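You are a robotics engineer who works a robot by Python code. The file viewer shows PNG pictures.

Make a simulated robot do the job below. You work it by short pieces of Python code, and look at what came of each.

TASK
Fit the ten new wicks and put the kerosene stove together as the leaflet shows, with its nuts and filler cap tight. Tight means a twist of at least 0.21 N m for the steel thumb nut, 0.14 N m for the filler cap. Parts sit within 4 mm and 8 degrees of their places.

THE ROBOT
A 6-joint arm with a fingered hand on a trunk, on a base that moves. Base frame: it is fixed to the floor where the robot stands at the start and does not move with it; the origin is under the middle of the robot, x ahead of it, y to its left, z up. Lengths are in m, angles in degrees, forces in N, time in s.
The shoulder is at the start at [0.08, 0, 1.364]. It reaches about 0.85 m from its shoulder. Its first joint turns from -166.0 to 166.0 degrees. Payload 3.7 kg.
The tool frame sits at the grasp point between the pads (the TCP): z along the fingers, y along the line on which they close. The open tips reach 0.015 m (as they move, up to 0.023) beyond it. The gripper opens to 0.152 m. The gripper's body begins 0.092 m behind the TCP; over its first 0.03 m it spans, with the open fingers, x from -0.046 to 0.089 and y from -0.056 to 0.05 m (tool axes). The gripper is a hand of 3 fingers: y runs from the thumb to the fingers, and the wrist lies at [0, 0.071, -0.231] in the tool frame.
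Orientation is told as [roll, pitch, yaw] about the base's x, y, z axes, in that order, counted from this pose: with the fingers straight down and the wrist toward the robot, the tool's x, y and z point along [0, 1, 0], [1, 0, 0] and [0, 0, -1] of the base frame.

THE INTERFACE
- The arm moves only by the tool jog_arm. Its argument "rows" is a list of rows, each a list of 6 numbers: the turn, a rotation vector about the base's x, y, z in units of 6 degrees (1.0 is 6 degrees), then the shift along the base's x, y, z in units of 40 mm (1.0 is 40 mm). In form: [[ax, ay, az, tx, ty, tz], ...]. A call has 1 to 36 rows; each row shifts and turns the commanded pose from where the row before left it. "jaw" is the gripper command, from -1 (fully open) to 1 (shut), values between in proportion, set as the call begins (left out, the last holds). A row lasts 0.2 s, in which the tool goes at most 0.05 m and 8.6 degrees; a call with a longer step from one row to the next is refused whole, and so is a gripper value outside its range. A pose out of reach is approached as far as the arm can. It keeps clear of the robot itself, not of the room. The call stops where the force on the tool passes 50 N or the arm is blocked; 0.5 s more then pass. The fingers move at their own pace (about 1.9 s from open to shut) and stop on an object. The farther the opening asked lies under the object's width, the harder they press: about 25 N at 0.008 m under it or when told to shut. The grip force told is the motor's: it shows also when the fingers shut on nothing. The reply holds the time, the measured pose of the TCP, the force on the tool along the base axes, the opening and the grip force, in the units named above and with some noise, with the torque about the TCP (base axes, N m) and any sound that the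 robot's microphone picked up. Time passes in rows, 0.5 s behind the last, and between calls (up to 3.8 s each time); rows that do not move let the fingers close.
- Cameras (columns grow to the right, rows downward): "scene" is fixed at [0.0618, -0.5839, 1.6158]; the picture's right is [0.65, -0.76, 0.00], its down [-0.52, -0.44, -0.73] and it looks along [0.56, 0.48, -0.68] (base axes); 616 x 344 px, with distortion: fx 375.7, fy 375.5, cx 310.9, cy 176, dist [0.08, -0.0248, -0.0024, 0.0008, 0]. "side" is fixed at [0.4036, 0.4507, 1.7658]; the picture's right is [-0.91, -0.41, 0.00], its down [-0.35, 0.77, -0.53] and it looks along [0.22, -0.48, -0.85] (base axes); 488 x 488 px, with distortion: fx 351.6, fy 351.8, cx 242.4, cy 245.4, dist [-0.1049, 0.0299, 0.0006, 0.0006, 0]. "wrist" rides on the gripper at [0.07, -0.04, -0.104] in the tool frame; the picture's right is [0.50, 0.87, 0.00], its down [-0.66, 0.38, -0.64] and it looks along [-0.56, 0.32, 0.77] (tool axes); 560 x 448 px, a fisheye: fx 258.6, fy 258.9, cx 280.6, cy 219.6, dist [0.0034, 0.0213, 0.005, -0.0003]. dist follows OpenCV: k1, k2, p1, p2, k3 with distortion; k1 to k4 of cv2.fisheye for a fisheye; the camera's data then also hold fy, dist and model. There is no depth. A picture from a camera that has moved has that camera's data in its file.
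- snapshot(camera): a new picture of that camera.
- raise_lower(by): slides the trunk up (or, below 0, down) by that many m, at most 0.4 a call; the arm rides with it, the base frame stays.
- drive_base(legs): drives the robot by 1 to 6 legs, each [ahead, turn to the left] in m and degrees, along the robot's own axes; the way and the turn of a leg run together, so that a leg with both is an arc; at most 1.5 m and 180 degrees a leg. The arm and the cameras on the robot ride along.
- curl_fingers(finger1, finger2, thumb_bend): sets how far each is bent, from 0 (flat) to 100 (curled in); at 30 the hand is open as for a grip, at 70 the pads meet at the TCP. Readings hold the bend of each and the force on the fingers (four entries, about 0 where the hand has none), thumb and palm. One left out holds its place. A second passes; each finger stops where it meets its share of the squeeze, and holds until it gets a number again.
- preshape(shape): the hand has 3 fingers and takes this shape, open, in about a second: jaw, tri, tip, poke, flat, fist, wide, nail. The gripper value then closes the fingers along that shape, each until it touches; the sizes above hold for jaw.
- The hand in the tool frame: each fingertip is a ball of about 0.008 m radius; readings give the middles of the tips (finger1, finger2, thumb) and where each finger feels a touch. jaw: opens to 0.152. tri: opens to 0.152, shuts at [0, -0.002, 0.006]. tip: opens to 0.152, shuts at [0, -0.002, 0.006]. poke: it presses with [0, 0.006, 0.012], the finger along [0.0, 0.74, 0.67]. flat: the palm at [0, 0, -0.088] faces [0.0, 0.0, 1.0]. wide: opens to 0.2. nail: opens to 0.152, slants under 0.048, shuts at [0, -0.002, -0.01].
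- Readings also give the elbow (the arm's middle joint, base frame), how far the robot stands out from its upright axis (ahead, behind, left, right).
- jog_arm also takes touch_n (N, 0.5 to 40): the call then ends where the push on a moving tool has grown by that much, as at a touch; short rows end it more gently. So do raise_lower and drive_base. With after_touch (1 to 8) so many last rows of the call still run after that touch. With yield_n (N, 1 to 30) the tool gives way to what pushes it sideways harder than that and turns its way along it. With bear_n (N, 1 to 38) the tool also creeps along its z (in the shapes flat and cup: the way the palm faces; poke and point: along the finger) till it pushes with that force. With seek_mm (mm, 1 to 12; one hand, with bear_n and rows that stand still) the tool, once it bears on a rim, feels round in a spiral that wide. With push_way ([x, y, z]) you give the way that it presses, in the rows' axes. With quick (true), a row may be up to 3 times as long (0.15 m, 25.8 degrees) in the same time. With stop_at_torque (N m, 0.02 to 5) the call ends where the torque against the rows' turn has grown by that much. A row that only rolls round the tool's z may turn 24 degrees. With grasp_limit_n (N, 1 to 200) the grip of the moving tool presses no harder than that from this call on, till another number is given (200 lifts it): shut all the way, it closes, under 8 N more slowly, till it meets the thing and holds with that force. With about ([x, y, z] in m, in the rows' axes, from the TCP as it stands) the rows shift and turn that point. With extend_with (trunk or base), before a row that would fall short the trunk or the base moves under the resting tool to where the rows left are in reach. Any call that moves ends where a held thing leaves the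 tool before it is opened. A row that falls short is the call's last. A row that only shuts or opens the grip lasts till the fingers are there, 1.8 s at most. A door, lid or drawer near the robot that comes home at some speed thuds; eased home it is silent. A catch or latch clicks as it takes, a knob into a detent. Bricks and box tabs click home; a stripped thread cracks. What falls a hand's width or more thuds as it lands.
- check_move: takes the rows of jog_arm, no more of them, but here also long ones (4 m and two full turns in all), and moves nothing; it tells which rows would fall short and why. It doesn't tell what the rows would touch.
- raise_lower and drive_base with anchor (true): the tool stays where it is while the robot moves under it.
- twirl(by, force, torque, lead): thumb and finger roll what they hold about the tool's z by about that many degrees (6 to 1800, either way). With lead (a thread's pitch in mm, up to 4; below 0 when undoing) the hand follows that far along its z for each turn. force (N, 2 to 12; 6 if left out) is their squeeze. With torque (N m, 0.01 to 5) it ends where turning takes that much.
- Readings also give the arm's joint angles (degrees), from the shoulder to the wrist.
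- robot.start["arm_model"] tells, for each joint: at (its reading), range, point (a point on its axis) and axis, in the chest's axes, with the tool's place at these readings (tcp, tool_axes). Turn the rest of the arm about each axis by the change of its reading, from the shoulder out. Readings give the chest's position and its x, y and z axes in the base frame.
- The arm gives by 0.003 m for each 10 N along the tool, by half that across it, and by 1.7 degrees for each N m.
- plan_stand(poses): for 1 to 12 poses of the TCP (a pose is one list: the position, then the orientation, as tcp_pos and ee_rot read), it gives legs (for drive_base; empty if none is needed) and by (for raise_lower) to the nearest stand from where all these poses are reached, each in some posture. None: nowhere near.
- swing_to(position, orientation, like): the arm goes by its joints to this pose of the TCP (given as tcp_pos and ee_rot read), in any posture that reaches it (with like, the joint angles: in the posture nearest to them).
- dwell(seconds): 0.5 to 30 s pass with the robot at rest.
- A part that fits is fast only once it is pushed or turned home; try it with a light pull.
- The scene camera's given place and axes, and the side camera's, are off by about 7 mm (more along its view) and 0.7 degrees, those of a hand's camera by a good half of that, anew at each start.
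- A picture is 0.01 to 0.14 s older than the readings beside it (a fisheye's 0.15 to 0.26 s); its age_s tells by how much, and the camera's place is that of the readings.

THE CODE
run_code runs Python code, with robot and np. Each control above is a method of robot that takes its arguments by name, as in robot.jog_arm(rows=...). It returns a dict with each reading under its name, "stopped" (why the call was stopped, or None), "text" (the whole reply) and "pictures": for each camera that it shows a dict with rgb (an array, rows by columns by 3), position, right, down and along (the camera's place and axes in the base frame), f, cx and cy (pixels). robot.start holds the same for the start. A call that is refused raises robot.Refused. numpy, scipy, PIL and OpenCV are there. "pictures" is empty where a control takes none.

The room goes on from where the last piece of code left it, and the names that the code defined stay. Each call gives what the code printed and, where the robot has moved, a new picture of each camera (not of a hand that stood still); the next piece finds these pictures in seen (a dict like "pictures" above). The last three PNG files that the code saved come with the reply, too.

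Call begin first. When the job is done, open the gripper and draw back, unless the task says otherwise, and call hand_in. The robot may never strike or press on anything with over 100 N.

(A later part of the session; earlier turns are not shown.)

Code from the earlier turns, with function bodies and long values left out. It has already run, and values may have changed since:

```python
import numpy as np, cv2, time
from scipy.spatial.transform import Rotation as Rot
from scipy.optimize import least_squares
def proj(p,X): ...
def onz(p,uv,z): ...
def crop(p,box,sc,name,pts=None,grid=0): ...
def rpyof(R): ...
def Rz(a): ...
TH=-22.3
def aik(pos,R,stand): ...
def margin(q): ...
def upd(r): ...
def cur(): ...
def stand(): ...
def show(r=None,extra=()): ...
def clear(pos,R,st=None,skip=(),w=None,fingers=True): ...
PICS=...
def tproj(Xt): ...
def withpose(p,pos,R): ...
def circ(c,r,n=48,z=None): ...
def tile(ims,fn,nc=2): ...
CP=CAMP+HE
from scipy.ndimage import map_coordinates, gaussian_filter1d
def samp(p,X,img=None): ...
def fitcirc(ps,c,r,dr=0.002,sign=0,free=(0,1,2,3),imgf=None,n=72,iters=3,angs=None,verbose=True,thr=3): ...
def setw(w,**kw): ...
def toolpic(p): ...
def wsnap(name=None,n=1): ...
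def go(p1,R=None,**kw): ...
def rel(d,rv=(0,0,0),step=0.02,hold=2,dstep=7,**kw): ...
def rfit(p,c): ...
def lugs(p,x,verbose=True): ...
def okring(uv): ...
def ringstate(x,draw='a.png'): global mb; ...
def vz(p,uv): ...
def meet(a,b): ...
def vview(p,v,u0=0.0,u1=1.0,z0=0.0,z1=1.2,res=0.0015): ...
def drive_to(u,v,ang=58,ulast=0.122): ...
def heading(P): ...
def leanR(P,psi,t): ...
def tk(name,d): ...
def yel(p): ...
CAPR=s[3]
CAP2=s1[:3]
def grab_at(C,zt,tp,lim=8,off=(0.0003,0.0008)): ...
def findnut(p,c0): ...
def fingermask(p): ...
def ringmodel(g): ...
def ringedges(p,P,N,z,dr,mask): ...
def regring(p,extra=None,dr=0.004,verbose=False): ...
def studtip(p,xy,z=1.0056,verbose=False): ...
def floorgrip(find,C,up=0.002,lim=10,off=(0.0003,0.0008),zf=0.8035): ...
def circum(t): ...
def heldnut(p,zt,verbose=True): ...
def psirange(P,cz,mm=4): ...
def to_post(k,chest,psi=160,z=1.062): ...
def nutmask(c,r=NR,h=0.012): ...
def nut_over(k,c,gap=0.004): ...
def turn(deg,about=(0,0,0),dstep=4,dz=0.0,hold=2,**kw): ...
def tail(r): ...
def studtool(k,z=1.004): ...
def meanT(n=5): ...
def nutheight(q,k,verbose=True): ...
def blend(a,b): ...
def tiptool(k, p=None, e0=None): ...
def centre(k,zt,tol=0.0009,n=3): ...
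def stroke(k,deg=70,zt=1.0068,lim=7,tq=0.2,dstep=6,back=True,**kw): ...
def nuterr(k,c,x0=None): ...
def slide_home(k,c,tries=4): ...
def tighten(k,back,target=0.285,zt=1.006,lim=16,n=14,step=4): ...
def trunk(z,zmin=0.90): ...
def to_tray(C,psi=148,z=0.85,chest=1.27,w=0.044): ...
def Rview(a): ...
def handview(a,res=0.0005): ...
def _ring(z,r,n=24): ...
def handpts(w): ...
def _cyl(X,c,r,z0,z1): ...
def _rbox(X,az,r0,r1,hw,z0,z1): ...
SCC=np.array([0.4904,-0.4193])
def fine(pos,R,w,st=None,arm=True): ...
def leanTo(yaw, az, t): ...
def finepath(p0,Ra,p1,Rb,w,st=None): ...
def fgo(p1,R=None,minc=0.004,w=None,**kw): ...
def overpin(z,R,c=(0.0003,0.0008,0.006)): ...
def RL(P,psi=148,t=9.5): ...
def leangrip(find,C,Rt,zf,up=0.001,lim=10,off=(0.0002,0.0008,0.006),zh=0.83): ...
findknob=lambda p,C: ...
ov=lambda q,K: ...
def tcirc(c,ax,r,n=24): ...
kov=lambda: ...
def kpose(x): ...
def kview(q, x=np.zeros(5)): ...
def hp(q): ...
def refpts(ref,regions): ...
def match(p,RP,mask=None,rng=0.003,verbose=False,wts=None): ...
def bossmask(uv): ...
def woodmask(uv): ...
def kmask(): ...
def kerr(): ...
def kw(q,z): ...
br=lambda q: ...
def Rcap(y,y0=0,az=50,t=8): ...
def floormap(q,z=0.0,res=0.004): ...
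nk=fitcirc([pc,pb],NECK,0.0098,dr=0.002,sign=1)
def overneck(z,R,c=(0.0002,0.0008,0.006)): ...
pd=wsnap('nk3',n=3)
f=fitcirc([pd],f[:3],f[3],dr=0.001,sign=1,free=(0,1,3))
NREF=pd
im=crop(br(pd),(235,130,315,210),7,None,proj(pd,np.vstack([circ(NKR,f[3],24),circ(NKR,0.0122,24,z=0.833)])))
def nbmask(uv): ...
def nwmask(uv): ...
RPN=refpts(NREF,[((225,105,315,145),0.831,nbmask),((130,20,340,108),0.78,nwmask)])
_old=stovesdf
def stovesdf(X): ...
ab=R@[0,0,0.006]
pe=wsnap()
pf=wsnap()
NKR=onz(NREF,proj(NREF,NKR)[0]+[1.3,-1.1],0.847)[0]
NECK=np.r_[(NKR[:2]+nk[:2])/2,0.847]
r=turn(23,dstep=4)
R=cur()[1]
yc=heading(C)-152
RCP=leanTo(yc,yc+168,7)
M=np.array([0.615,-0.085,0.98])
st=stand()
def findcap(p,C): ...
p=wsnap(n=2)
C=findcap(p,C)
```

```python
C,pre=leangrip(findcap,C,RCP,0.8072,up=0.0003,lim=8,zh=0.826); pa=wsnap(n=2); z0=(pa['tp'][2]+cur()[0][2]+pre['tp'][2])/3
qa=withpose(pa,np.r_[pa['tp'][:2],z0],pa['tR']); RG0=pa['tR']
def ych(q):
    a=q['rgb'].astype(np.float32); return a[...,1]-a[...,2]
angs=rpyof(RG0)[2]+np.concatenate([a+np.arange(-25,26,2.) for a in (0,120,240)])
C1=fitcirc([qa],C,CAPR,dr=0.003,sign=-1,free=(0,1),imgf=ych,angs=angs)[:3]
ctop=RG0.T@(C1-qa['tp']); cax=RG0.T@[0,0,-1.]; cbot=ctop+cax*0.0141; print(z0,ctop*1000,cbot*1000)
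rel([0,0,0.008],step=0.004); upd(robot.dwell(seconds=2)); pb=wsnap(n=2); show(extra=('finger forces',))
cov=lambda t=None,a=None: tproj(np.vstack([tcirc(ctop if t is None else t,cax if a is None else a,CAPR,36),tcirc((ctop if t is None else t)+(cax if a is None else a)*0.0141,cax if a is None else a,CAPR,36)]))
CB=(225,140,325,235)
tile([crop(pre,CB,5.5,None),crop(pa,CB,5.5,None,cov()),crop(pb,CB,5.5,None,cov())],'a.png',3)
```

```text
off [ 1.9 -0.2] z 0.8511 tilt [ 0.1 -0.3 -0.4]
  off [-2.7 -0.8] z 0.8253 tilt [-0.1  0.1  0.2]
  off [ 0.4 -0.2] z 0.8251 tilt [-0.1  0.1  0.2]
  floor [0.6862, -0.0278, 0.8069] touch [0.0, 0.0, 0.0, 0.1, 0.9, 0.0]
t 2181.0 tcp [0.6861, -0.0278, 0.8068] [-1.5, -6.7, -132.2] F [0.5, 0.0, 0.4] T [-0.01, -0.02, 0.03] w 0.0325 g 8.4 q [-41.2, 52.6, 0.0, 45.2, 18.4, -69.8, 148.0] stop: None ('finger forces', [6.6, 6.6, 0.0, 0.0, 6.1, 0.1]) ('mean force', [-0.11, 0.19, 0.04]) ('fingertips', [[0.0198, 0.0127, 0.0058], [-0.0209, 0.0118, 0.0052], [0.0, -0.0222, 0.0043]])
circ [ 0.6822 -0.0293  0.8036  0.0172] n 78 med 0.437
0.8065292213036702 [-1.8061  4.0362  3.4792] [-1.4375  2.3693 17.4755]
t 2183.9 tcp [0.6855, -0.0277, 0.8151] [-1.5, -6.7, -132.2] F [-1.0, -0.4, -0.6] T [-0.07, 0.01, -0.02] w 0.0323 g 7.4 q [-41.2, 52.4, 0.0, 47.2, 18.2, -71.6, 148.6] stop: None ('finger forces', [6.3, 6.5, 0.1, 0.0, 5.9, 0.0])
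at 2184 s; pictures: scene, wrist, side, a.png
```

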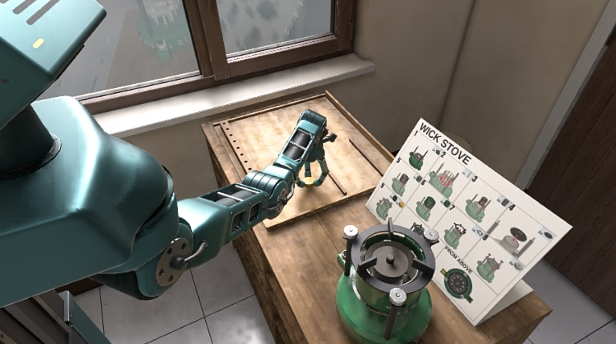

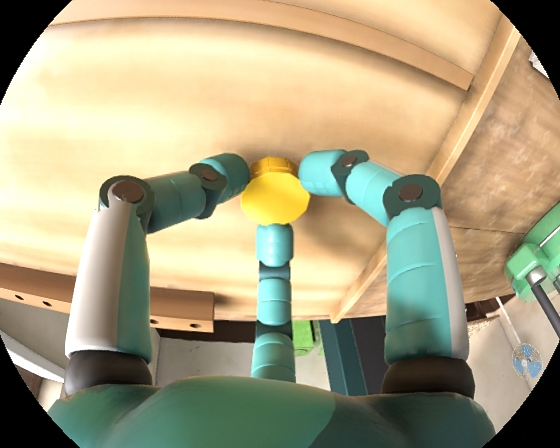

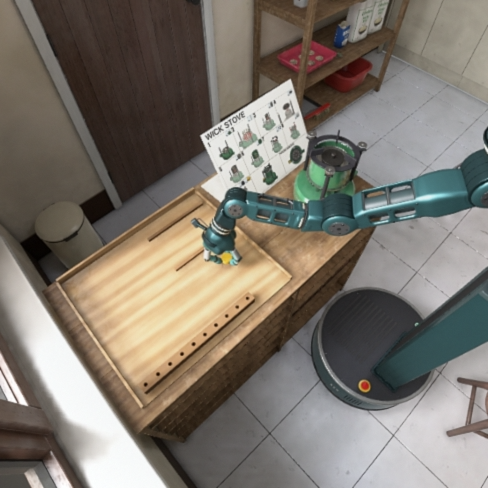

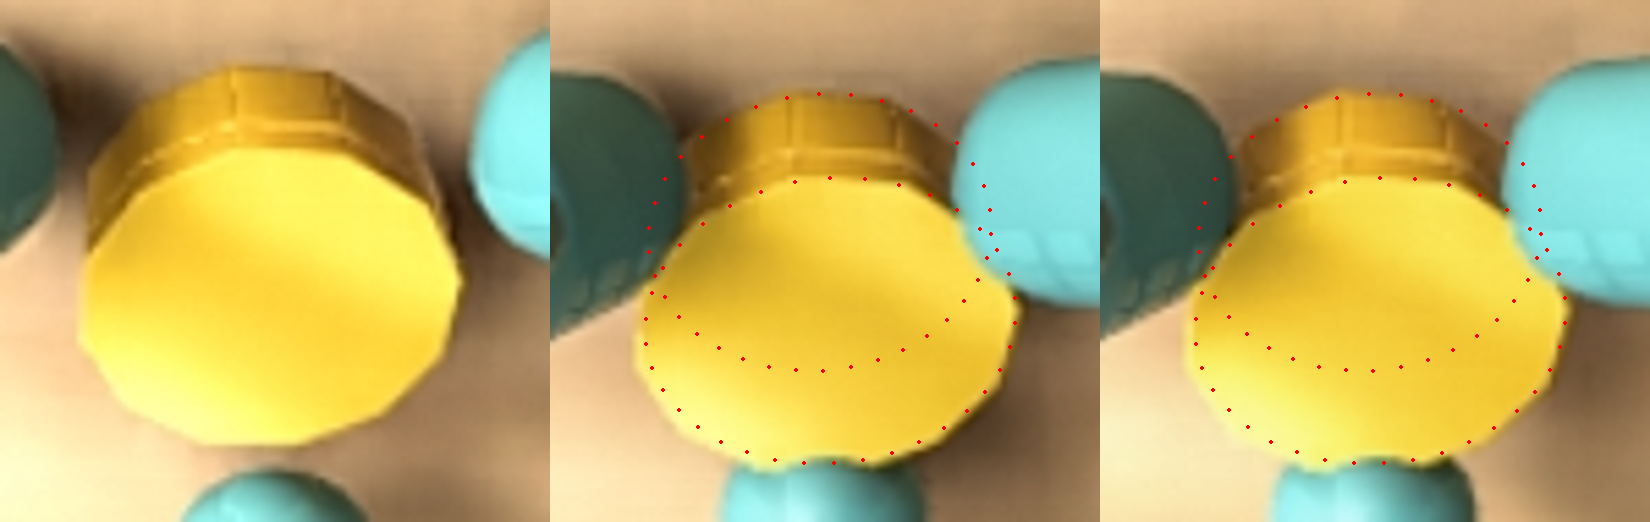

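```python
def capedges(q,t,a,R0_=0.0175,bottom=False):
    # radial colour edges round the projected outline, in the tool frame
    e1=np.cross(a,[0,1,0.]); e1/=np.linalg.norm(e1); e2=np.cross(a,e1); ang=np.radians(np.arange(0,360,2.)); rs=np.linspace(-0.0022,0.0022,45)
    D=np.outer(np.cos(ang),e1)+np.outer(np.sin(ang),e2); c=t+a*0.0141*bottom; X=c+D[:,None]*(R0_+rs)[None,:,None]; T=toolpic(q)
    rgb=q['rgb'].astype(np.float32); I=np.stack([samp(T,X,rgb[...,k]) for k in range(3)],-1); G=np.linalg.norm(gaussian_filter1d(I,2.5,axis=1,order=1,mode='nearest'),axis=2)
    teal=(I[...,2]>I[...,0]*0.95).any(1)&(I[...,1]>I[...,0]*1.1).any(1); out=[]
    camdir=(CP-c); camdir-=a*(camdir@a); camdir/=np.linalg.norm(camdir)
    for i in range(len(ang)):
        if teal[i] or (bottom and D[i]@camdir<0.6): continue
        k=int(np.argmax(G[i]))
        if k in (0,44) or G[i,k]<0.8: continue
        aa,b,cc=G[i,k-1:k+2]; out.append(c+D[i]*(R0_+rs[k]+0.5*(aa-cc)/(aa-2*b+cc-1e-9)*(rs[1]-rs[0])))
    return np.array(out).reshape(-1,3)
def capfit(q,t0,a0,Rv=None,freetilt=True,freez=True,verbose=True):
    x=np.r_[t0*1000,0,0,0,(Rv or 0.0178)*1000]
    def pose(x):
        a=a0+np.array([x[3],x[4],0])/57.3; a/=np.linalg.norm(a); return x[:3]/1000,a
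    for it in range(3):
        t,a=pose(x); E=[capedges(q,t,a),capedges(q,t,a,bottom=True)]
        def res(y):
            t,a=pose(y); e1=np.cross(a,[0,1,0.]); e1/=np.linalg.norm(e1); e2=np.cross(a,e1); out=[]
            for j,e in enumerate(E):
                c=t+a*0.0141*j; V=e-CP; P=CP+V*(((c-CP)@a)/(V@a))[:,None]-c; th=np.degrees(np.arctan2(P@e2,P@e1)); dl=(th-y[5])%30-15
                out.append(np.linalg.norm(P,axis=1)*1000*np.cos(np.radians(dl))-y[6]*np.cos(np.radians(15)))
            return np.r_[np.concatenate(out),y[3:5]*(0.05 if freetilt else 100),(y[2]-t0[2]*1000)*(0.1 if freez else 100),(y[6]-(Rv or 0.0178)*1000)*(100 if Rv else 0)]
        best=min((least_squares(res,np.r_[x[:5],ph,x[6]],loss='cauchy',f_scale=0.2) for ph in ((0,10,20) if it==0 else (x[5],))),key=lambda o:o.cost); x=best.x
    if verbose: print('cap',x.round(2),[len(e) for e in E],np.median(abs(best.fun)).round(3))
    return pose(x)+(x,)
for k in ('c0','c1','c2'):
    q=PICS[k]; t0=q['tR'].T@(np.array([1.0598,0.2442,0.8036])-q['tp']); capfit(q,t0,q['tR'].T@[0,0,-1.],None,False,False)
q=pre; t0=q['tR'].T@(np.array([0.686,-0.029,0.8036])-q['tp']); capfit(q,t0,q['tR'].T@[0,0,-1.],None,False,False)
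q=p; t0=q['tR'].T@(np.array([0.686,-0.029,0.8036])-q['tp']); capfit(q,t0,q['tR'].T@[0,0,-1.],None,False,False)
capfit(pb,ctop,cax,None,True,False);
```

```text
cap [ 2.5   9.16 55.04  0.   -0.   12.29 17.61] [180, 53] 0.111
cap [  1.23   3.85  28.25   0.    -0.   -12.49  17.81] [173, 54] 0.072
cap [ 1.77  0.73  3.77  0.   -0.   17.37 17.78] [180, 53] 0.095
cap [-0.01  1.72  3.32 -0.   -0.   -7.6  17.78] [180, 53] 0.115
cap [ 2.87 -5.95 47.13 -0.    0.   -7.39 17.58] [180, 53] 0.075
cap [-2.5   3.83  3.48 -0.87 -0.02 -6.8  18.09] [119, 46] 0.108
at 2184 s; pictures: none, as the robot has not moved
```

```python
for q in (pre,pa,pb): t_,a_,x=capfit(q,ctop,cax,0.01778); print('   tilt in base',np.degrees(np.arccos(-(RG0@a_)[2])).round(1))
go(np.r_[C[:2],0.87],RG0,skip=('table',),step=0.015,hold=0); fgo([0.64,-0.07,0.90],RG0,step=0.025,hold=0); trunk(1.33); 
r=upd(robot.raise_lower(by=0.14,anchor=True))
RN=Rz(240-rpyof(RG0)[2])@RG0
fgo([0.58,-0.18,0.93],Rz(-6)@RN,step=0.025,hold=0); fgo([0.548,-0.255,0.895],RN,step=0.02,hold=0); fgo([0.529,-0.283,0.888],RN,step=0.01,touch_n=3); show(extra=('finger forces','chest position'))
p=wsnap(n=3); t_,a_,x=capfit(p,t_,a_,0.01778); print('tilt in base',np.degrees(np.arccos(-(cur()[1]@a_)[2])).round(1))
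crop(p,(215,105,335,235),7,'a.png',cov(t_,a_))
```

```text
cap [ 0.1   1.75  3.19 -0.66 -0.66 22.76 17.78] [180, 54] 0.095
   tilt in base 0.9
cap [-1.13  3.06  1.16 -0.54  0.24 -6.97 17.78] [118, 46] 0.076
   tilt in base 0.6
cap [-1.47  3.31  1.86 -1.16  0.01 23.17 17.78] [117, 46] 0.114
   tilt in base 1.2
t 2196.9 tcp [0.5264, -0.2844, 0.8892] [-1.7, -6.8, -119.9] F [-0.6, -0.2, 0.6] T [0.05, -0.02, -0.01] w 0.0319 g 8.2 q [-9.9, 16.5, 0.0, 75.4, 32.4, -84.3, 105.3] stop: None ('finger forces', [6.7, 6.4, 0.0, 0.0, 6.6, 0.0]) ('chest position', [0.056, -0.1953, 1.4694])
cap [-0.63  3.67  1.31 -1.69 -2.76 24.86 17.78] [100, 33] 0.101
tilt in base 4.1
at 2197 s; pictures: scene, wrist, side, a.png
```

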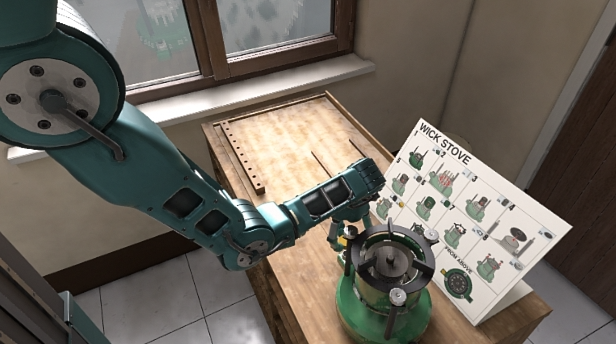

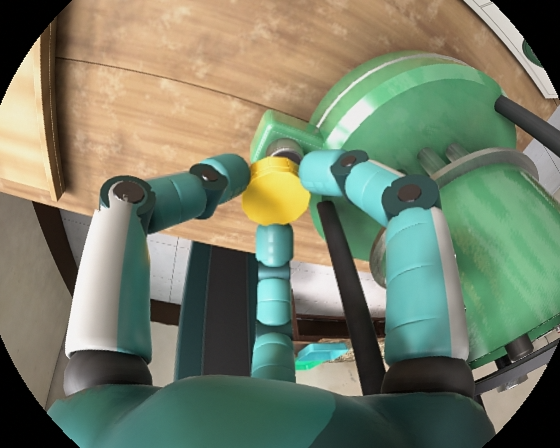

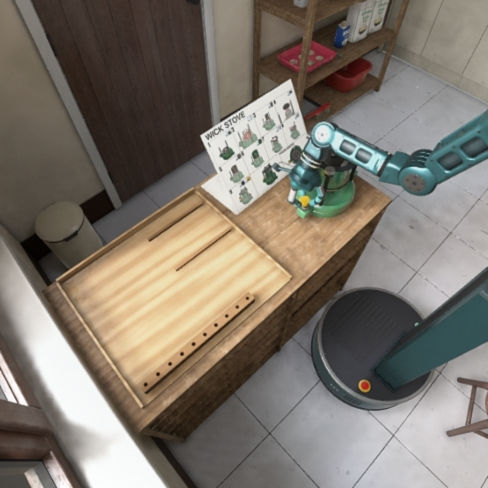

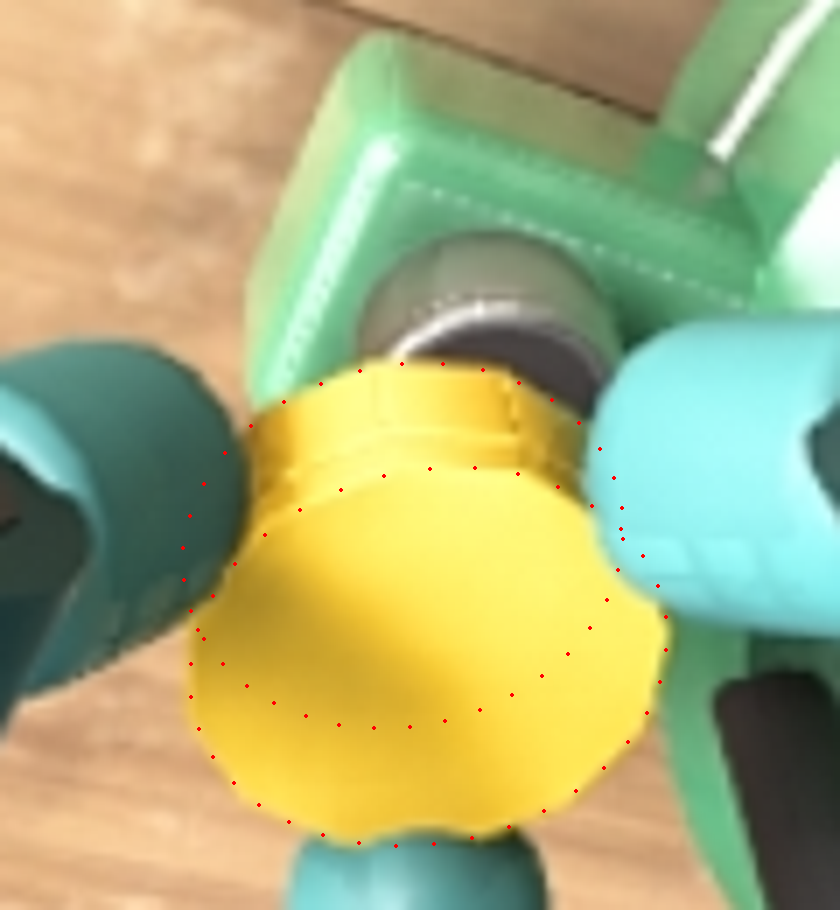

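```python
import inspect
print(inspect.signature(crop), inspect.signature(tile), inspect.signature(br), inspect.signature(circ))
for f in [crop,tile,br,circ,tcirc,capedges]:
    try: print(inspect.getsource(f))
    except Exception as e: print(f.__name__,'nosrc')
p=wsnap()
print(p.keys()); print(cur())
from PIL import Image
Image.fromarray(p['rgb']).resize((1400,1120),Image.LANCZOS).save('w.png')
```

```text
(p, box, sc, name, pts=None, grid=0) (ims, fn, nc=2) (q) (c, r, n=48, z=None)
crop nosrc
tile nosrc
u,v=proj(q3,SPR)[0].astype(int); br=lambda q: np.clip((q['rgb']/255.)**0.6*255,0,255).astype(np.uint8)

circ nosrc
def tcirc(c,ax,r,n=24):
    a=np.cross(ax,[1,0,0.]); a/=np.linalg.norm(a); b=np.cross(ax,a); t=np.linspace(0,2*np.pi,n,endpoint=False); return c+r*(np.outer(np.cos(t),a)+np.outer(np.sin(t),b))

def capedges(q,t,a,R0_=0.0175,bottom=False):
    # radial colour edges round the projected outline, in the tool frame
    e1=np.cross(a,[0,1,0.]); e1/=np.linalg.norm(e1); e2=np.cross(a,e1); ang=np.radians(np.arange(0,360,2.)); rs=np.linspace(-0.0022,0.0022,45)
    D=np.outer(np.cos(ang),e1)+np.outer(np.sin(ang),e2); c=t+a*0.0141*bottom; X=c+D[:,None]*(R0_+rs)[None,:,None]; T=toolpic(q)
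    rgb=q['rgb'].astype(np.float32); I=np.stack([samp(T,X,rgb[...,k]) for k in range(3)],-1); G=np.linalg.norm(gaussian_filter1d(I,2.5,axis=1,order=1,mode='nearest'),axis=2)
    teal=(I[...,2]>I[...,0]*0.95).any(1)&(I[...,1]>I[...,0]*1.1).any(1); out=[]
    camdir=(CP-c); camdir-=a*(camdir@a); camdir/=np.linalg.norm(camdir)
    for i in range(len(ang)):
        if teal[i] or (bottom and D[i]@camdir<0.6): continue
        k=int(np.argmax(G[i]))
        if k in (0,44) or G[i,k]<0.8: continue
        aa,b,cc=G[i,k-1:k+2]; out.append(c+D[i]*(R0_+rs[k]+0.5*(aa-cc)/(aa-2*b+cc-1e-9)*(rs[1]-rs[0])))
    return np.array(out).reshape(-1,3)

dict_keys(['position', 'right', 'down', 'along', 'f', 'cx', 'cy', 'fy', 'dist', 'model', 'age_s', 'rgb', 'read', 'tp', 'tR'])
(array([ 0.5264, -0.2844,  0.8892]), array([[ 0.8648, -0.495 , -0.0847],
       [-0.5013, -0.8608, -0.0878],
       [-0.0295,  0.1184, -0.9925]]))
at 2197 s; pictures: w.png
```

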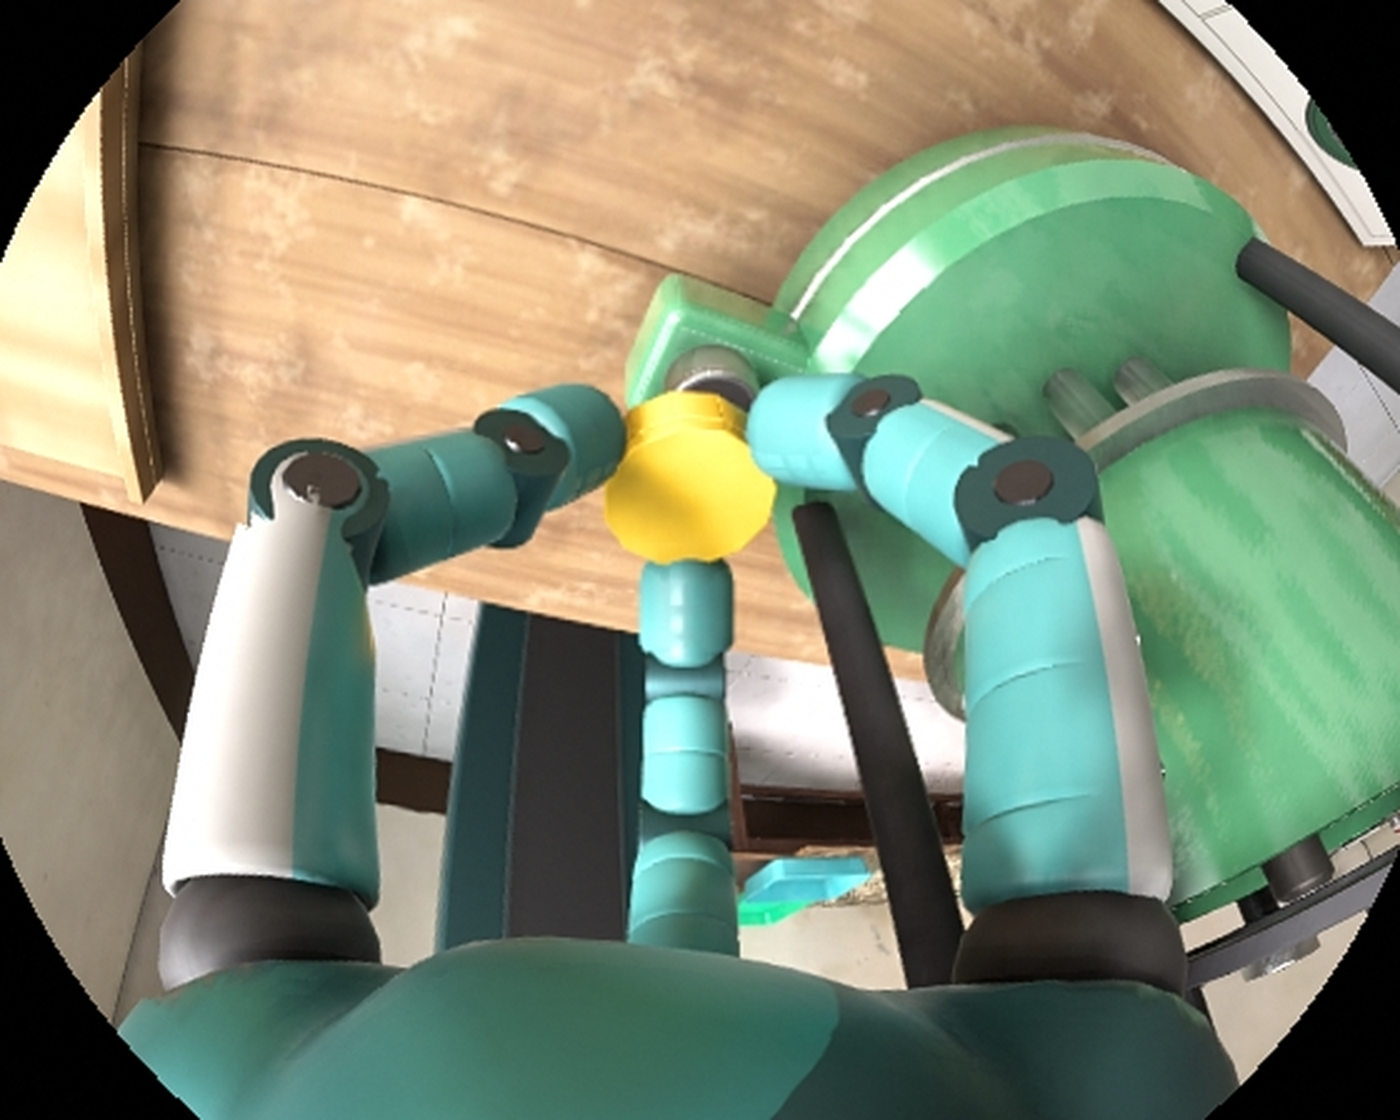

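```python
fits=[]
for i in range(4):
    p=wsnap(n=3)
    t,a,x=capfit(p,t_,a_,0.01778); fits.append(np.r_[t*1000,a])
    print((p['tR']@a).round(3))
def capmask(p,t,a):
    m=np.zeros((448,560),np.uint8); m[150:]=255
    return m
q=match(p,RPN,capmask(p,t,a),verbose=True)
cb=t+a*0.0141
print('d',(NKR-(q['tp']+q['tR']@cb))*1000)
im=Image.fromarray(p['rgb'][120:250,215:345]).resize((1040,1040),Image.BICUBIC)
from PIL import ImageDraw
im2=im.copy(); D=ImageDraw.Draw(im2)
for (u,v) in cov(t,a): 
    U,V=(u-215+0.5)*8,(v-120+0.5)*8; D.ellipse([U-2,V-2,U+2,V+2],fill='red')
for (u,v) in proj(q,circ(NKR,0.0122)):
    U,V=(u-215+0.5)*8,(v-120+0.5)*8; D.ellipse([U-2,V-2,U+2,V+2],fill='blue')
im2.save('w.png')
```

```text
cap [-0.59  3.7   1.25 -0.07 -0.27 25.04 17.78] [99, 32] 0.11
[-0.021  0.073 -0.997]
cap [-0.6   3.7   1.28 -0.05 -0.24 25.2  17.78] [99, 32] 0.1
[-0.021  0.072 -0.997]
cap [-0.66  3.68  1.32  0.1  -0.1  24.9  17.78] [100, 32] 0.099
[-0.02   0.069 -0.997]
cap [-0.65  3.68  1.34 -0.01 -0.03 -4.86 17.78] [99, 32] 0.106
[-0.022  0.069 -0.997]
match [0.32 0.28 0.15] [0.84 0.96] [2755, 15199]
d [ -4.3032  -9.1881 -25.8804]
at 2197 s; pictures: w.png
```

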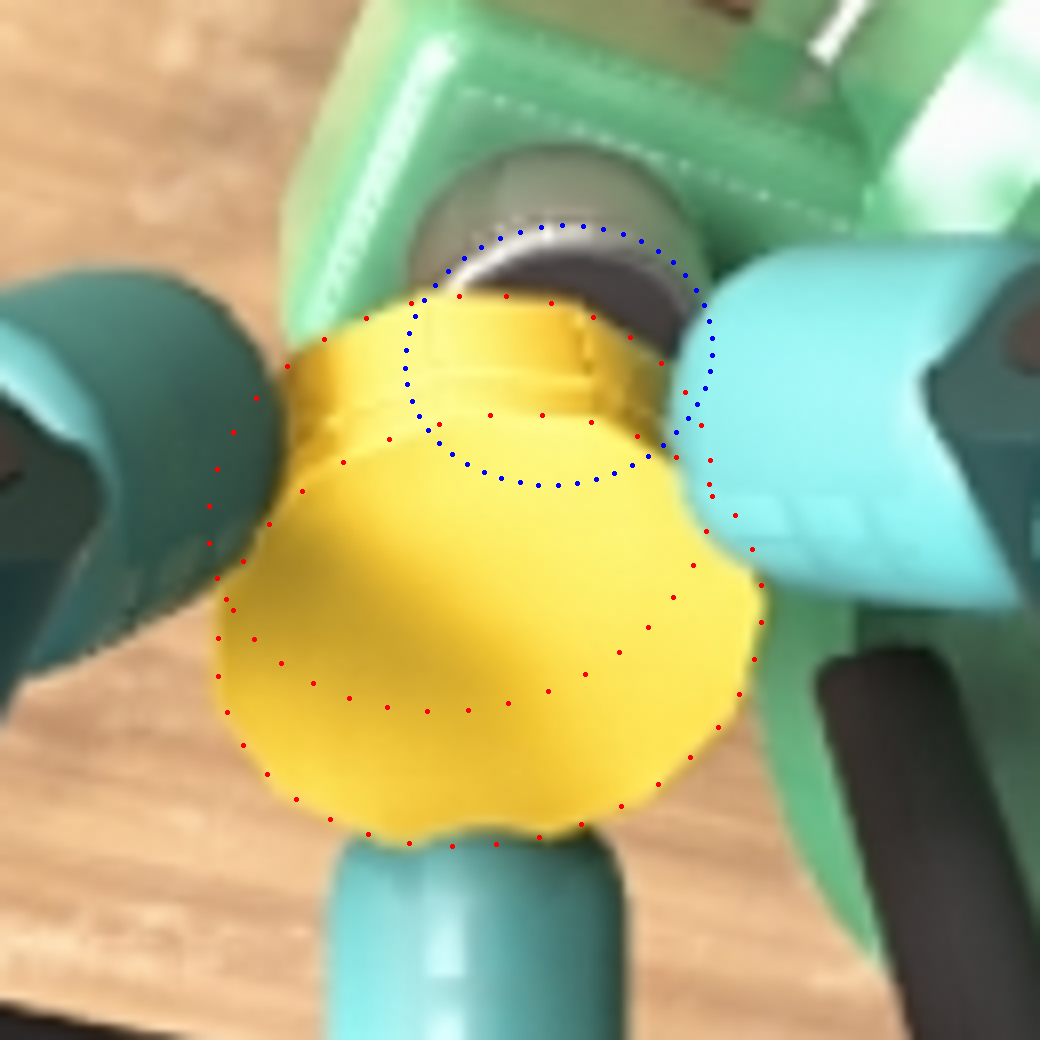

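```python
t_,a_=t,a
p0,Ra=cur()
def levelR(R,a):
    v=R@a; ax=np.cross(v,[0,0,-1.]); s=np.linalg.norm(ax)
    return Rot.from_rotvec(ax/s*np.arcsin(s)).as_matrix()@R
am=(0.65*a_+0.35*cax); am/=np.linalg.norm(am)
RL=levelR(Ra,am); print(rpyof(RL), RL[:,2])
cb=t_+a_*0.0141
for dy in (15,12,0,-10,-23):
    R=Rz(dy)@RL
    for zb in (0.851,0.838):
        pos=np.r_[NKR[:2],zb]-R@cb
        print(dy,zb,pos.round(4),fine(pos,R,0.032),fine(pos,R,0.042), margin(aik(pos,R,stand())))
```

```text
[   0.3566   -8.5749 -120.1752] [-0.0696 -0.132  -0.9888]
15 0.851 [ 0.5226 -0.2918  0.8659] (np.float64(28.50001745614702), 0.0026237405044623797, 'tabA:palm', array([ -9.6432,  17.479 ,   0.    ,  69.2427,  31.4894, -86.5   ,  88.7671])) (np.float64(28.50001745614702), 0.0026237405044623797, 'tabA:palm', array([ -9.6432,  17.479 ,   0.    ,  69.2427,  31.4894, -86.5   ,  88.7671])) 28.50001745614702
15 0.838 [ 0.5226 -0.2918  0.8529] (np.float64(31.228019220324796), 0.008386918744667718, 'tabA:palm', array([ -9.6432,  18.0614,   0.    ,  65.459 ,  31.632 , -83.772 ,  87.0856])) (np.float64(31.228019220324796), 0.008386918744667718, 'tabA:palm', array([ -9.6432,  18.0614,   0.    ,  65.459 ,  31.632 , -83.772 ,  87.0856])) 31.228019220324796
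12 0.851 [ 0.5228 -0.2919  0.8659] (np.float64(29.92514311813916), 0.0030303949579701716, 'tabA:palm', array([ -9.6574,  17.1491,   0.    ,  69.7444,  31.4615, -85.0749,  91.4306])) (np.float64(29.92514311813916), 0.0030303949579701716, 'tabA:palm', array([ -9.6574,  17.1491,   0.    ,  69.7444,  31.4615, -85.0749,  91.4306])) 29.92514311813916
12 0.838 [ 0.5228 -0.2919  0.8529] (np.float64(32.64260770055323), 0.008968654441032871, 'tabA:palm', array([ -9.6574,  17.7196,   0.    ,  65.9852,  31.6453, -82.3574,  89.7521])) (np.float64(32.64260770055323), 0.008968654441032871, 'tabA:palm', array([ -9.6574,  17.7196,   0.    ,  65.9852,  31.6453, -82.3574,  89.7521])) 32.64260770055323
0 0.851 [ 0.5234 -0.2924  0.8659] (np.float64(35.665481878294344), 0.004484856661924591, 'tabA:palm', array([ -9.8435,  15.8698,   0.    ,  71.6672,  30.577 , -79.3345, 102.2882])) (np.float64(35.665481878294344), 0.004484856661924591, 'tabA:palm', array([ -9.8435,  15.8698,   0.    ,  71.6672,  30.577 , -79.3345, 102.2882])) 35.665481878294344
0 0.838 [ 0.5234 -0.2924  0.8529] (np.float64(38.367326344652184), 0.009059084356026164, 'tank:finger', array([ -9.8435,  16.3973,   0.    ,  67.9962,  30.9192, -76.6327, 100.6452])) (np.float64(38.367326344652184), 0.008618972350119403, 'tank:finger', array([ -9.8435,  16.3973,   0.    ,  67.9962,  30.9192, -76.6327, 100.6452])) 38.367326344652184
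-10 0.851 [ 0.5239 -0.2929  0.8659] (np.float64(40.374839046070676), 0.006922817144415209, 'tabA:palm', array([-10.1567,  14.8805,   0.    ,  73.1293,  28.8491, -74.6252, 111.7126])) (np.float64(40.374839046070676), 0.006922817144415209, 'tabA:palm', array([-10.1567,  14.8805,   0.    ,  73.1293,  28.8491, -74.6252, 111.7126])) 40.374839046070676
-10 0.838 [ 0.5239 -0.2929  0.8529] (np.float64(43.09515630691335), 0.008147549133614972, 'tank:finger', array([-10.1567,  15.3777,   0.    ,  69.5196,  29.304 , -71.9048, 110.1333])) (np.float64(43.09515630691335), 0.006401018922929956, 'tank:finger', array([-10.1567,  15.3777,   0.    ,  69.5196,  29.304 , -71.9048, 110.1333])) 43.09515630691335
-23 0.851 [ 0.5243 -0.2936  0.8659] (np.float64(46.12413516962816), 0.006502408402115531, 'drum:finger', array([-10.7702,  13.7486,   0.    ,  74.7755,  25.1685, -68.8759, 124.72  ])) (np.float64(46.12413516962816), 0.004863746638170222, 'drum:finger', array([-10.7702,  13.7486,   0.    ,  74.7755,  25.1685, -68.8759, 124.72  ])) 46.12413516962816
-23 0.838 [ 0.5243 -0.2936  0.8529] (np.float64(48.71235457319277), 0.006171223220286933, 'tank:finger', array([-10.7702,  14.2142,   0.    ,  71.2297,  25.7171, -66.0942, 123.2876])) (np.float64(48.71235457319277), 0.0024671455317677015, 'tank:finger', array([-10.7702,  14.2142,   0.    ,  71.2297,  25.7171, -66.0942, 123.2876])) 48.71235457319277
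at 2197 s; pictures: none, as the robot has not moved
```

```python
RS=Rz(4)@RL
p=wsnap(); q=match(p,RPN,capmask(p,t_,a_)); off=q['shift'].copy(); print(off)
pos=np.r_[NKR[:2],0.852]-RS@cb+off
w1=pos+np.array([0.003,0.007,0.006])
r=fgo(w1,RS,minc=0.003,touch_n=4); show(r)
if not r['stopped']:
    r=fgo(pos,RS,minc=0.003,touch_n=3); show(r)
def look(name='w.png',fit=True):
    global t_,a_
    p=wsnap(n=2); t,a,x=capfit(p,t_,a_,0.01778)
    q=match(p,RPN,capmask(p,t,a),verbose=True)
    cbb=t+a*0.0141; B=q['tp']+q['tR']@cbb
    print('bottom',B.round(4),'d',((NKR-B)*1000).round(2),'axis',(q['tR']@a).round(3),'top z',(q['tp']+q['tR']@t)[2].round(4))
    im=Image.fromarray(p['rgb'][110:260,205:355]).resize((1050,1050),Image.BICUBIC); D=ImageDraw.Draw(im)
    for pts,c in ((cov(t,a),'red'),(proj(q,circ(NKR,0.0122)),'blue')):
        for (u,v) in pts:
            U,V=(u-205+0.5)*7,(v-110+0.5)*7; D.ellipse([U-2,V-2,U+2,V+2],fill=c)
    im.save(name); return p,q,t,a,x,NKR-B
p,q,t,a,x,d=look()
```

```text
[0.0003 0.0003 0.0001]
t 2198.6 tcp [0.528, -0.2828, 0.873] [0.7, -8.9, -115.9] F [-0.7, 0.3, 0.0] T [0.02, 0.03, 0.01] w 0.0321 g 8.0 q [-11.6, 16.4, 0.0, 72.3, 30.4, -81.3, 100.6] stop: None
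t 2200.2 tcp [0.5244, -0.2915, 0.867] [0.2, -8.8, -116.4] F [-0.7, 0.5, 0.0] T [0.0, 0.01, 0.03] w 0.0322 g 8.3 q [-10.0, 16.5, 0.0, 70.9, 30.8, -81.1, 99.1] stop: None
cap [-1.21  3.68  2.09  0.27  2.94 -8.41 17.78] [93, 0] 0.089
match [-1.7   2.77 -1.12] [0.87 0.95] [2094, 15199]
bottom [ 0.5229 -0.2961  0.8512] d [-2.07  1.06 -4.25] axis [-0.031 -0.026 -0.999] top z 0.8653
at 2200 s; pictures: scene, wrist, side, w.png
```

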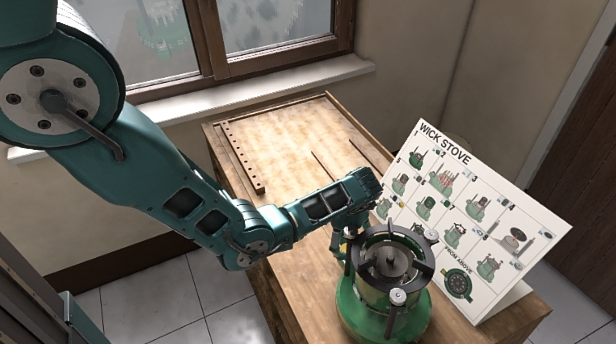

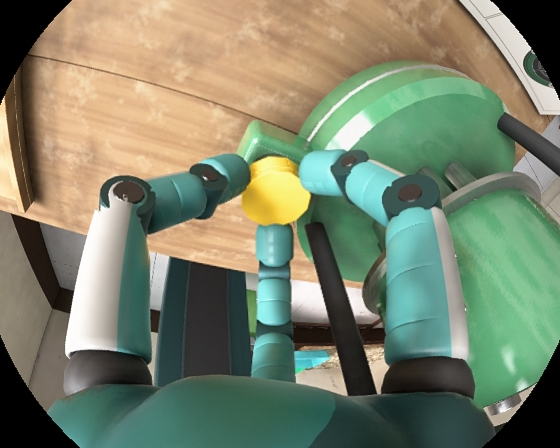

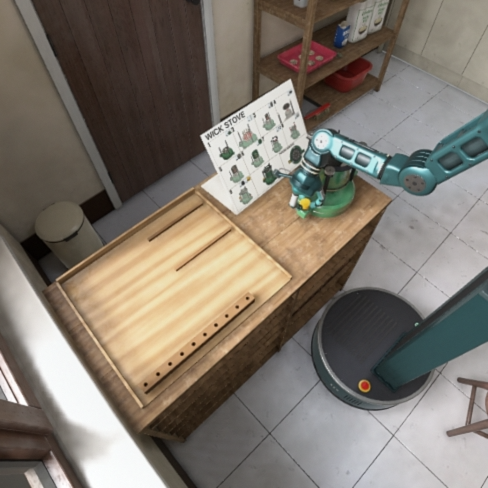

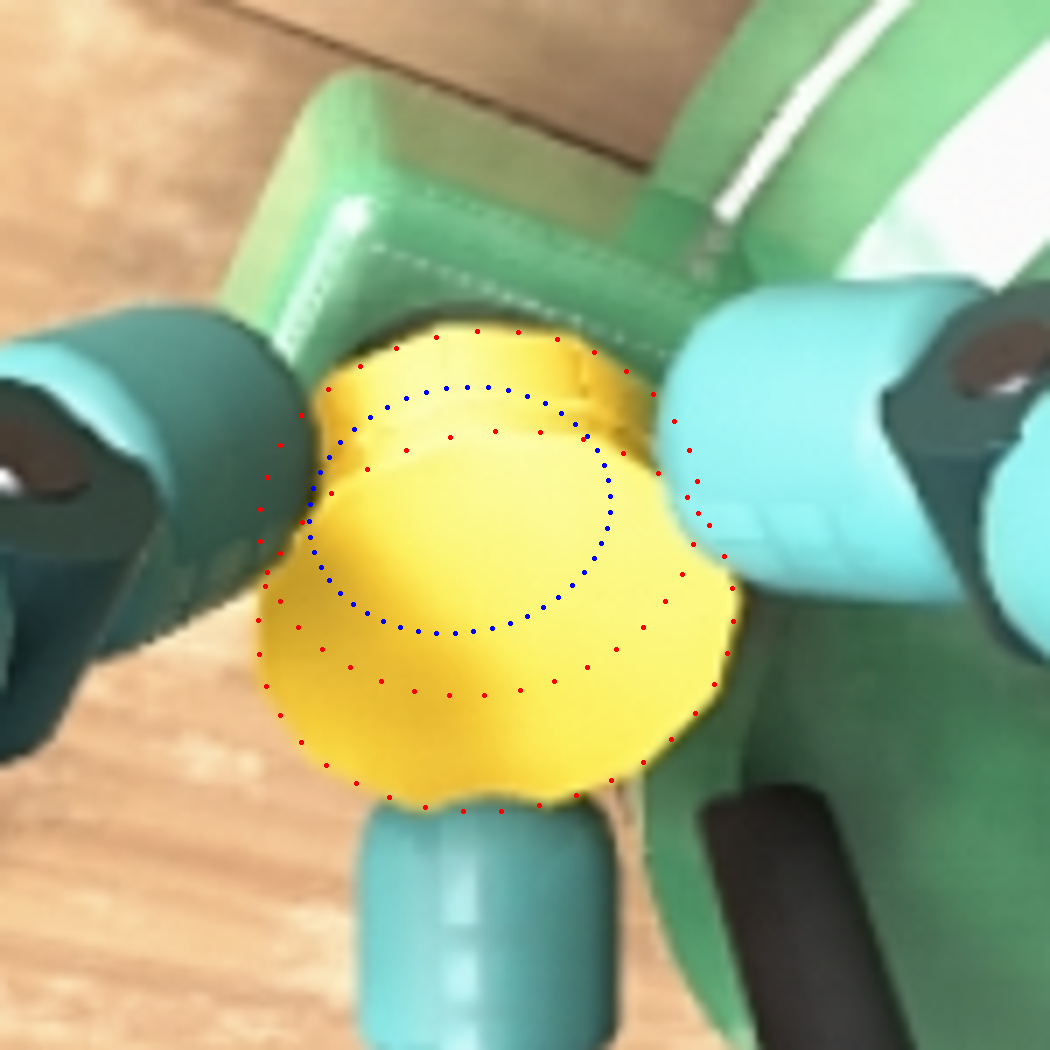

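```python
def look(name='w.png',fit=False):
    p=wsnap(n=2); t,a,x=capfit(p,t_,a_,0.01778,freetilt=fit,freez=fit)
    q=match(p,RPN,capmask(p,t,a),rng=0.004,verbose=True)
    cbb=t+a*0.0141; B=q['tp']+q['tR']@cbb
    print('tp',p['tp'].round(4),rpyof(p['tR']).round(1),'bottom',B.round(4),'d',((NKR-B)*1000).round(2),'axis',(q['tR']@a).round(3),'top z',(q['tp']+q['tR']@t)[2].round(4))
    im=Image.fromarray(p['rgb'][110:260,205:355]).resize((1050,1050),Image.BICUBIC); D=ImageDraw.Draw(im)
    for pts,c in ((cov(t,a),'red'),(proj(q,circ(NKR,0.0122)),'blue'),(proj(q,circ(np.r_[NKR[:2],0.833],0.0122)),'white')):
        for (u,v) in pts:
            U,V=(u-205+0.5)*7,(v-110+0.5)*7; D.ellipse([U-2,V-2,U+2,V+2],fill=c)
    im.save(name); return p,q,t,a,x,NKR-B
for i in range(3): p,q,t,a,x,d=look()
```

```text
cap [-0.6   3.66  1.34  0.    0.   25.14 17.78] [96, 0] 0.18
match [-1.7   2.77 -1.12] [0.87 0.95] [2094, 15199]
tp [ 0.5245 -0.29    0.8657] [   0.1   -8.7 -116.4] bottom [ 0.5238 -0.2956  0.852 ] d [-2.94  0.53 -4.98] axis [-0.013  0.022 -1.   ] top z 0.8661
cap [-0.59  3.67  1.34  0.    0.   25.02 17.78] [94, 0] 0.176
match [-1.69  2.77 -1.12] [0.87 0.95] [2094, 15199]
tp [ 0.5245 -0.29    0.8657] [   0.1   -8.7 -116.4] bottom [ 0.5238 -0.2956  0.852 ] d [-2.94  0.54 -4.98] axis [-0.013  0.022 -1.   ] top z 0.8661
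cap [-0.59  3.67  1.34  0.    0.   -5.02 17.78] [95, 0] 0.178
match [-1.7   2.76 -1.13] [0.87 0.95] [2094, 15199]
tp [ 0.5245 -0.29    0.8657] [   0.1   -8.7 -116.4] bottom [ 0.5238 -0.2956  0.852 ] d [-2.95  0.54 -4.99] axis [-0.013  0.022 -1.   ] top z 0.8661
at 2200 s; pictures: w.png
```

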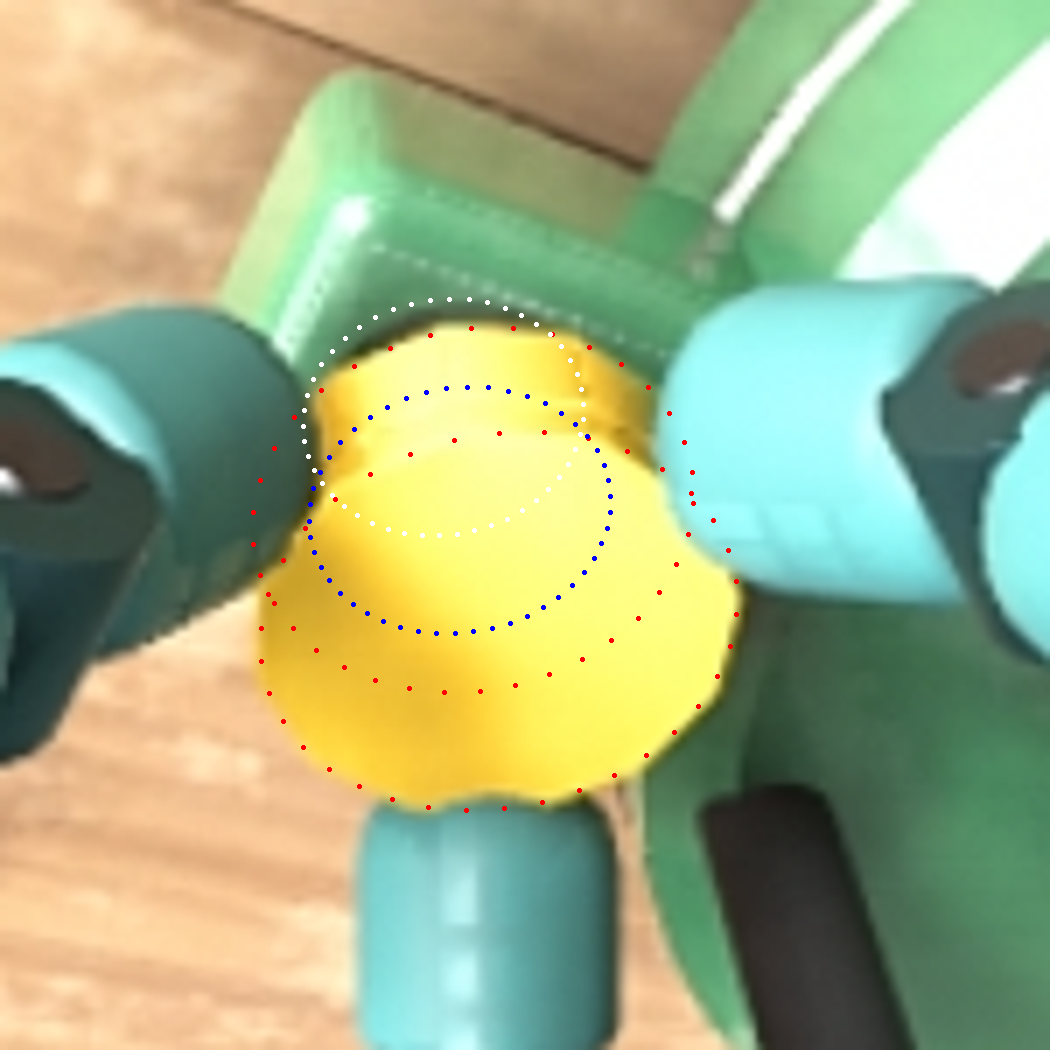

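```python
r=upd(robot.dwell(seconds=1.0)); show(r)
p,q,t,a,x,d=look()
p,q,t,a,x,d=look(fit=True)
```

```text
t 2201.2 tcp [0.5245, -0.2915, 0.867] [0.2, -8.8, -116.4] F [-0.7, 0.2, -0.5] T [0.04, 0.04, 0.02] w 0.0322 g 7.8 q [-10.0, 16.5, 0.0, 70.9, 30.8, -81.1, 99.1] stop: None
cap [-0.62  3.69  1.34  0.    0.   -4.91 17.78] [98, 0] 0.169
match [-1.71  2.73 -1.1 ] [0.88 0.95] [2094, 15199]
tp [ 0.5245 -0.29    0.8657] [   0.1   -8.7 -116.4] bottom [ 0.5238 -0.2956  0.852 ] d [-2.91  0.51 -4.97] axis [-0.013  0.022 -1.   ] top z 0.8661
cap [-1.26  3.68  2.09  0.49  3.19 21.24 17.78] [95, 0] 0.074
match [-1.71  2.73 -1.11] [0.88 0.95] [2094, 15199]
tp [ 0.5245 -0.29    0.8657] [   0.1   -8.7 -116.4] bottom [ 0.5229 -0.2961  0.8512] d [-2.06  1.07 -4.24] axis [-0.03  -0.031 -0.999] top z 0.8653
at 2201 s; pictures: scene, wrist, side, w.png
```

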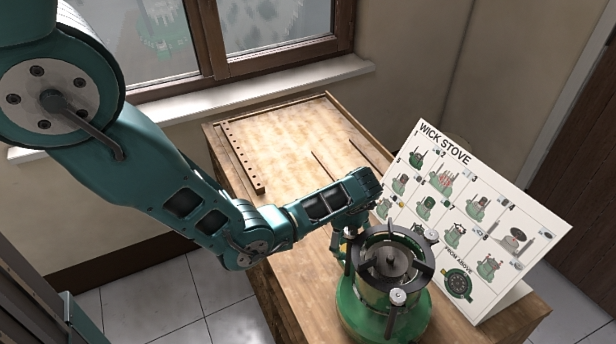

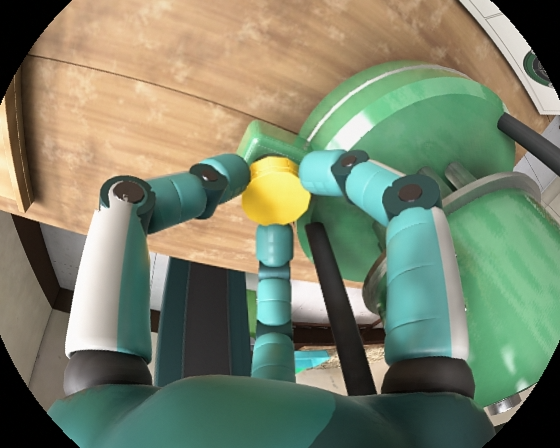

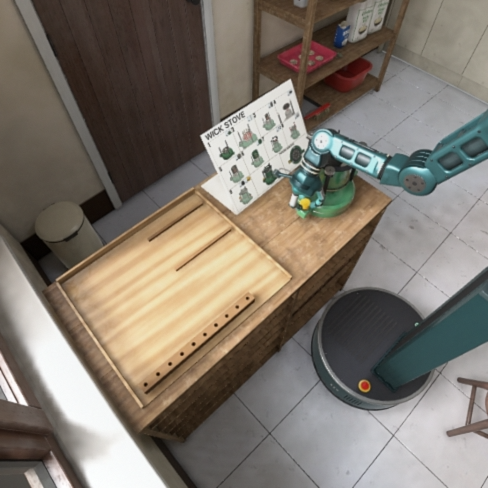

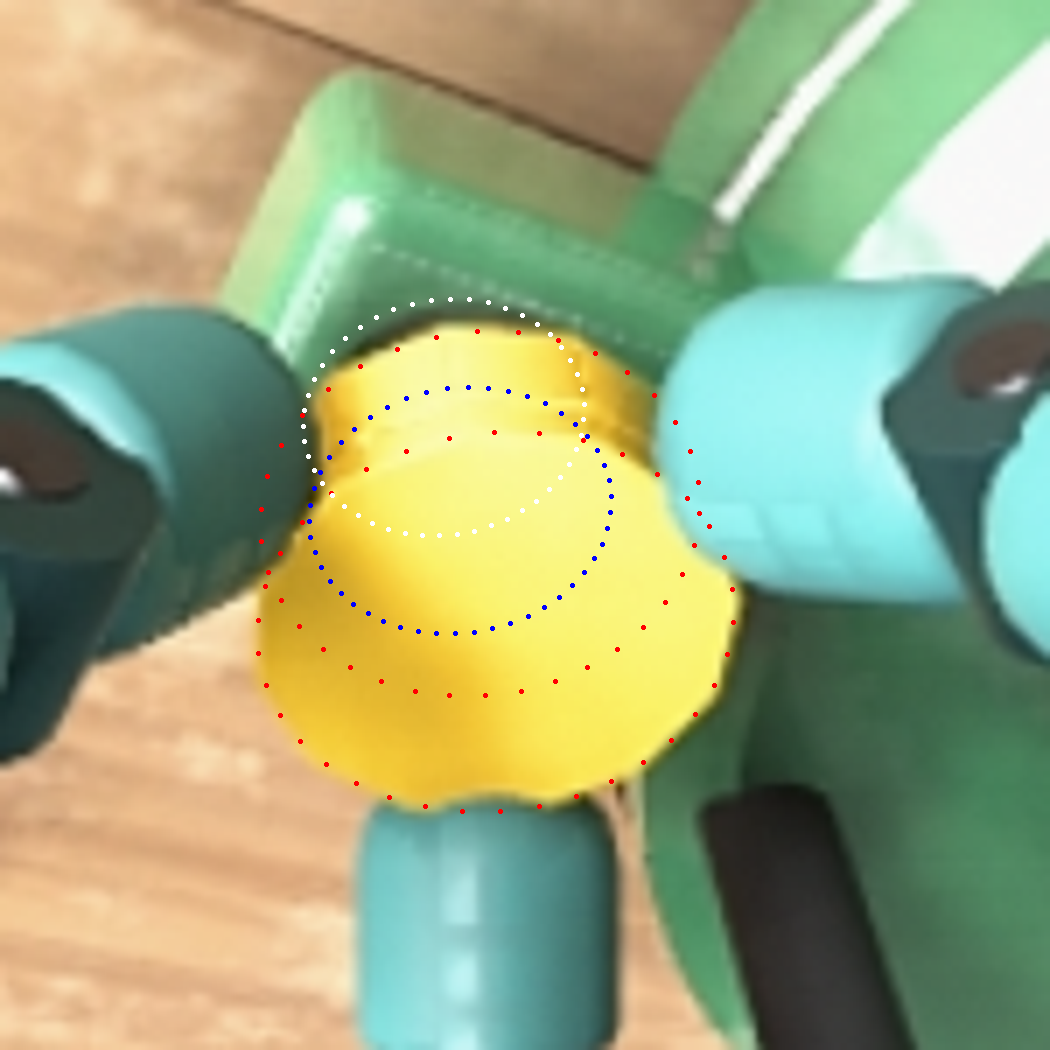

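```python
r=rel([-0.0024,0.0007,-0.002],step=0.002,touch_n=2.5); show(r)
r=upd(robot.dwell(seconds=0.5))
p,q,t,a,x,d=look(fit=True)
p,q,t,a,x,d=look()
```

```text
t 2202.5 tcp [0.5213, -0.291, 0.8636] [0.2, -8.8, -116.4] F [-0.5, 0.5, 0.3] T [-0.02, -0.01, 0.0] w 0.0319 g 7.6 q [-9.9, 15.8, 0.0, 71.4, 30.8, -81.0, 99.0] stop: None
cap [-0.96  3.52  1.73  1.33  2.88 21.65 17.78] [101, 25] 0.102
match [-0.28  1.2  -0.89] [0.77 0.92] [2266, 15199]
tp [ 0.522  -0.2908  0.8633] [   0.2   -8.8 -116.4] bottom [ 0.5196 -0.2954  0.849 ] d [ 1.3   0.34 -1.98] axis [-0.014 -0.035 -0.999] top z 0.8631
cap [-0.61  3.69  1.34  0.    0.   24.89 17.78] [103, 24] 0.157
match [-0.28  1.2  -0.89] [0.77 0.92] [2266, 15199]
tp [ 0.522  -0.2908  0.8633] [   0.2   -8.8 -116.4] bottom [ 0.5198 -0.2949  0.8494] d [ 1.01 -0.18 -2.39] axis [-0.013  0.021 -1.   ] top z 0.8635
at 2203 s; pictures: scene, wrist, side, w.png
```

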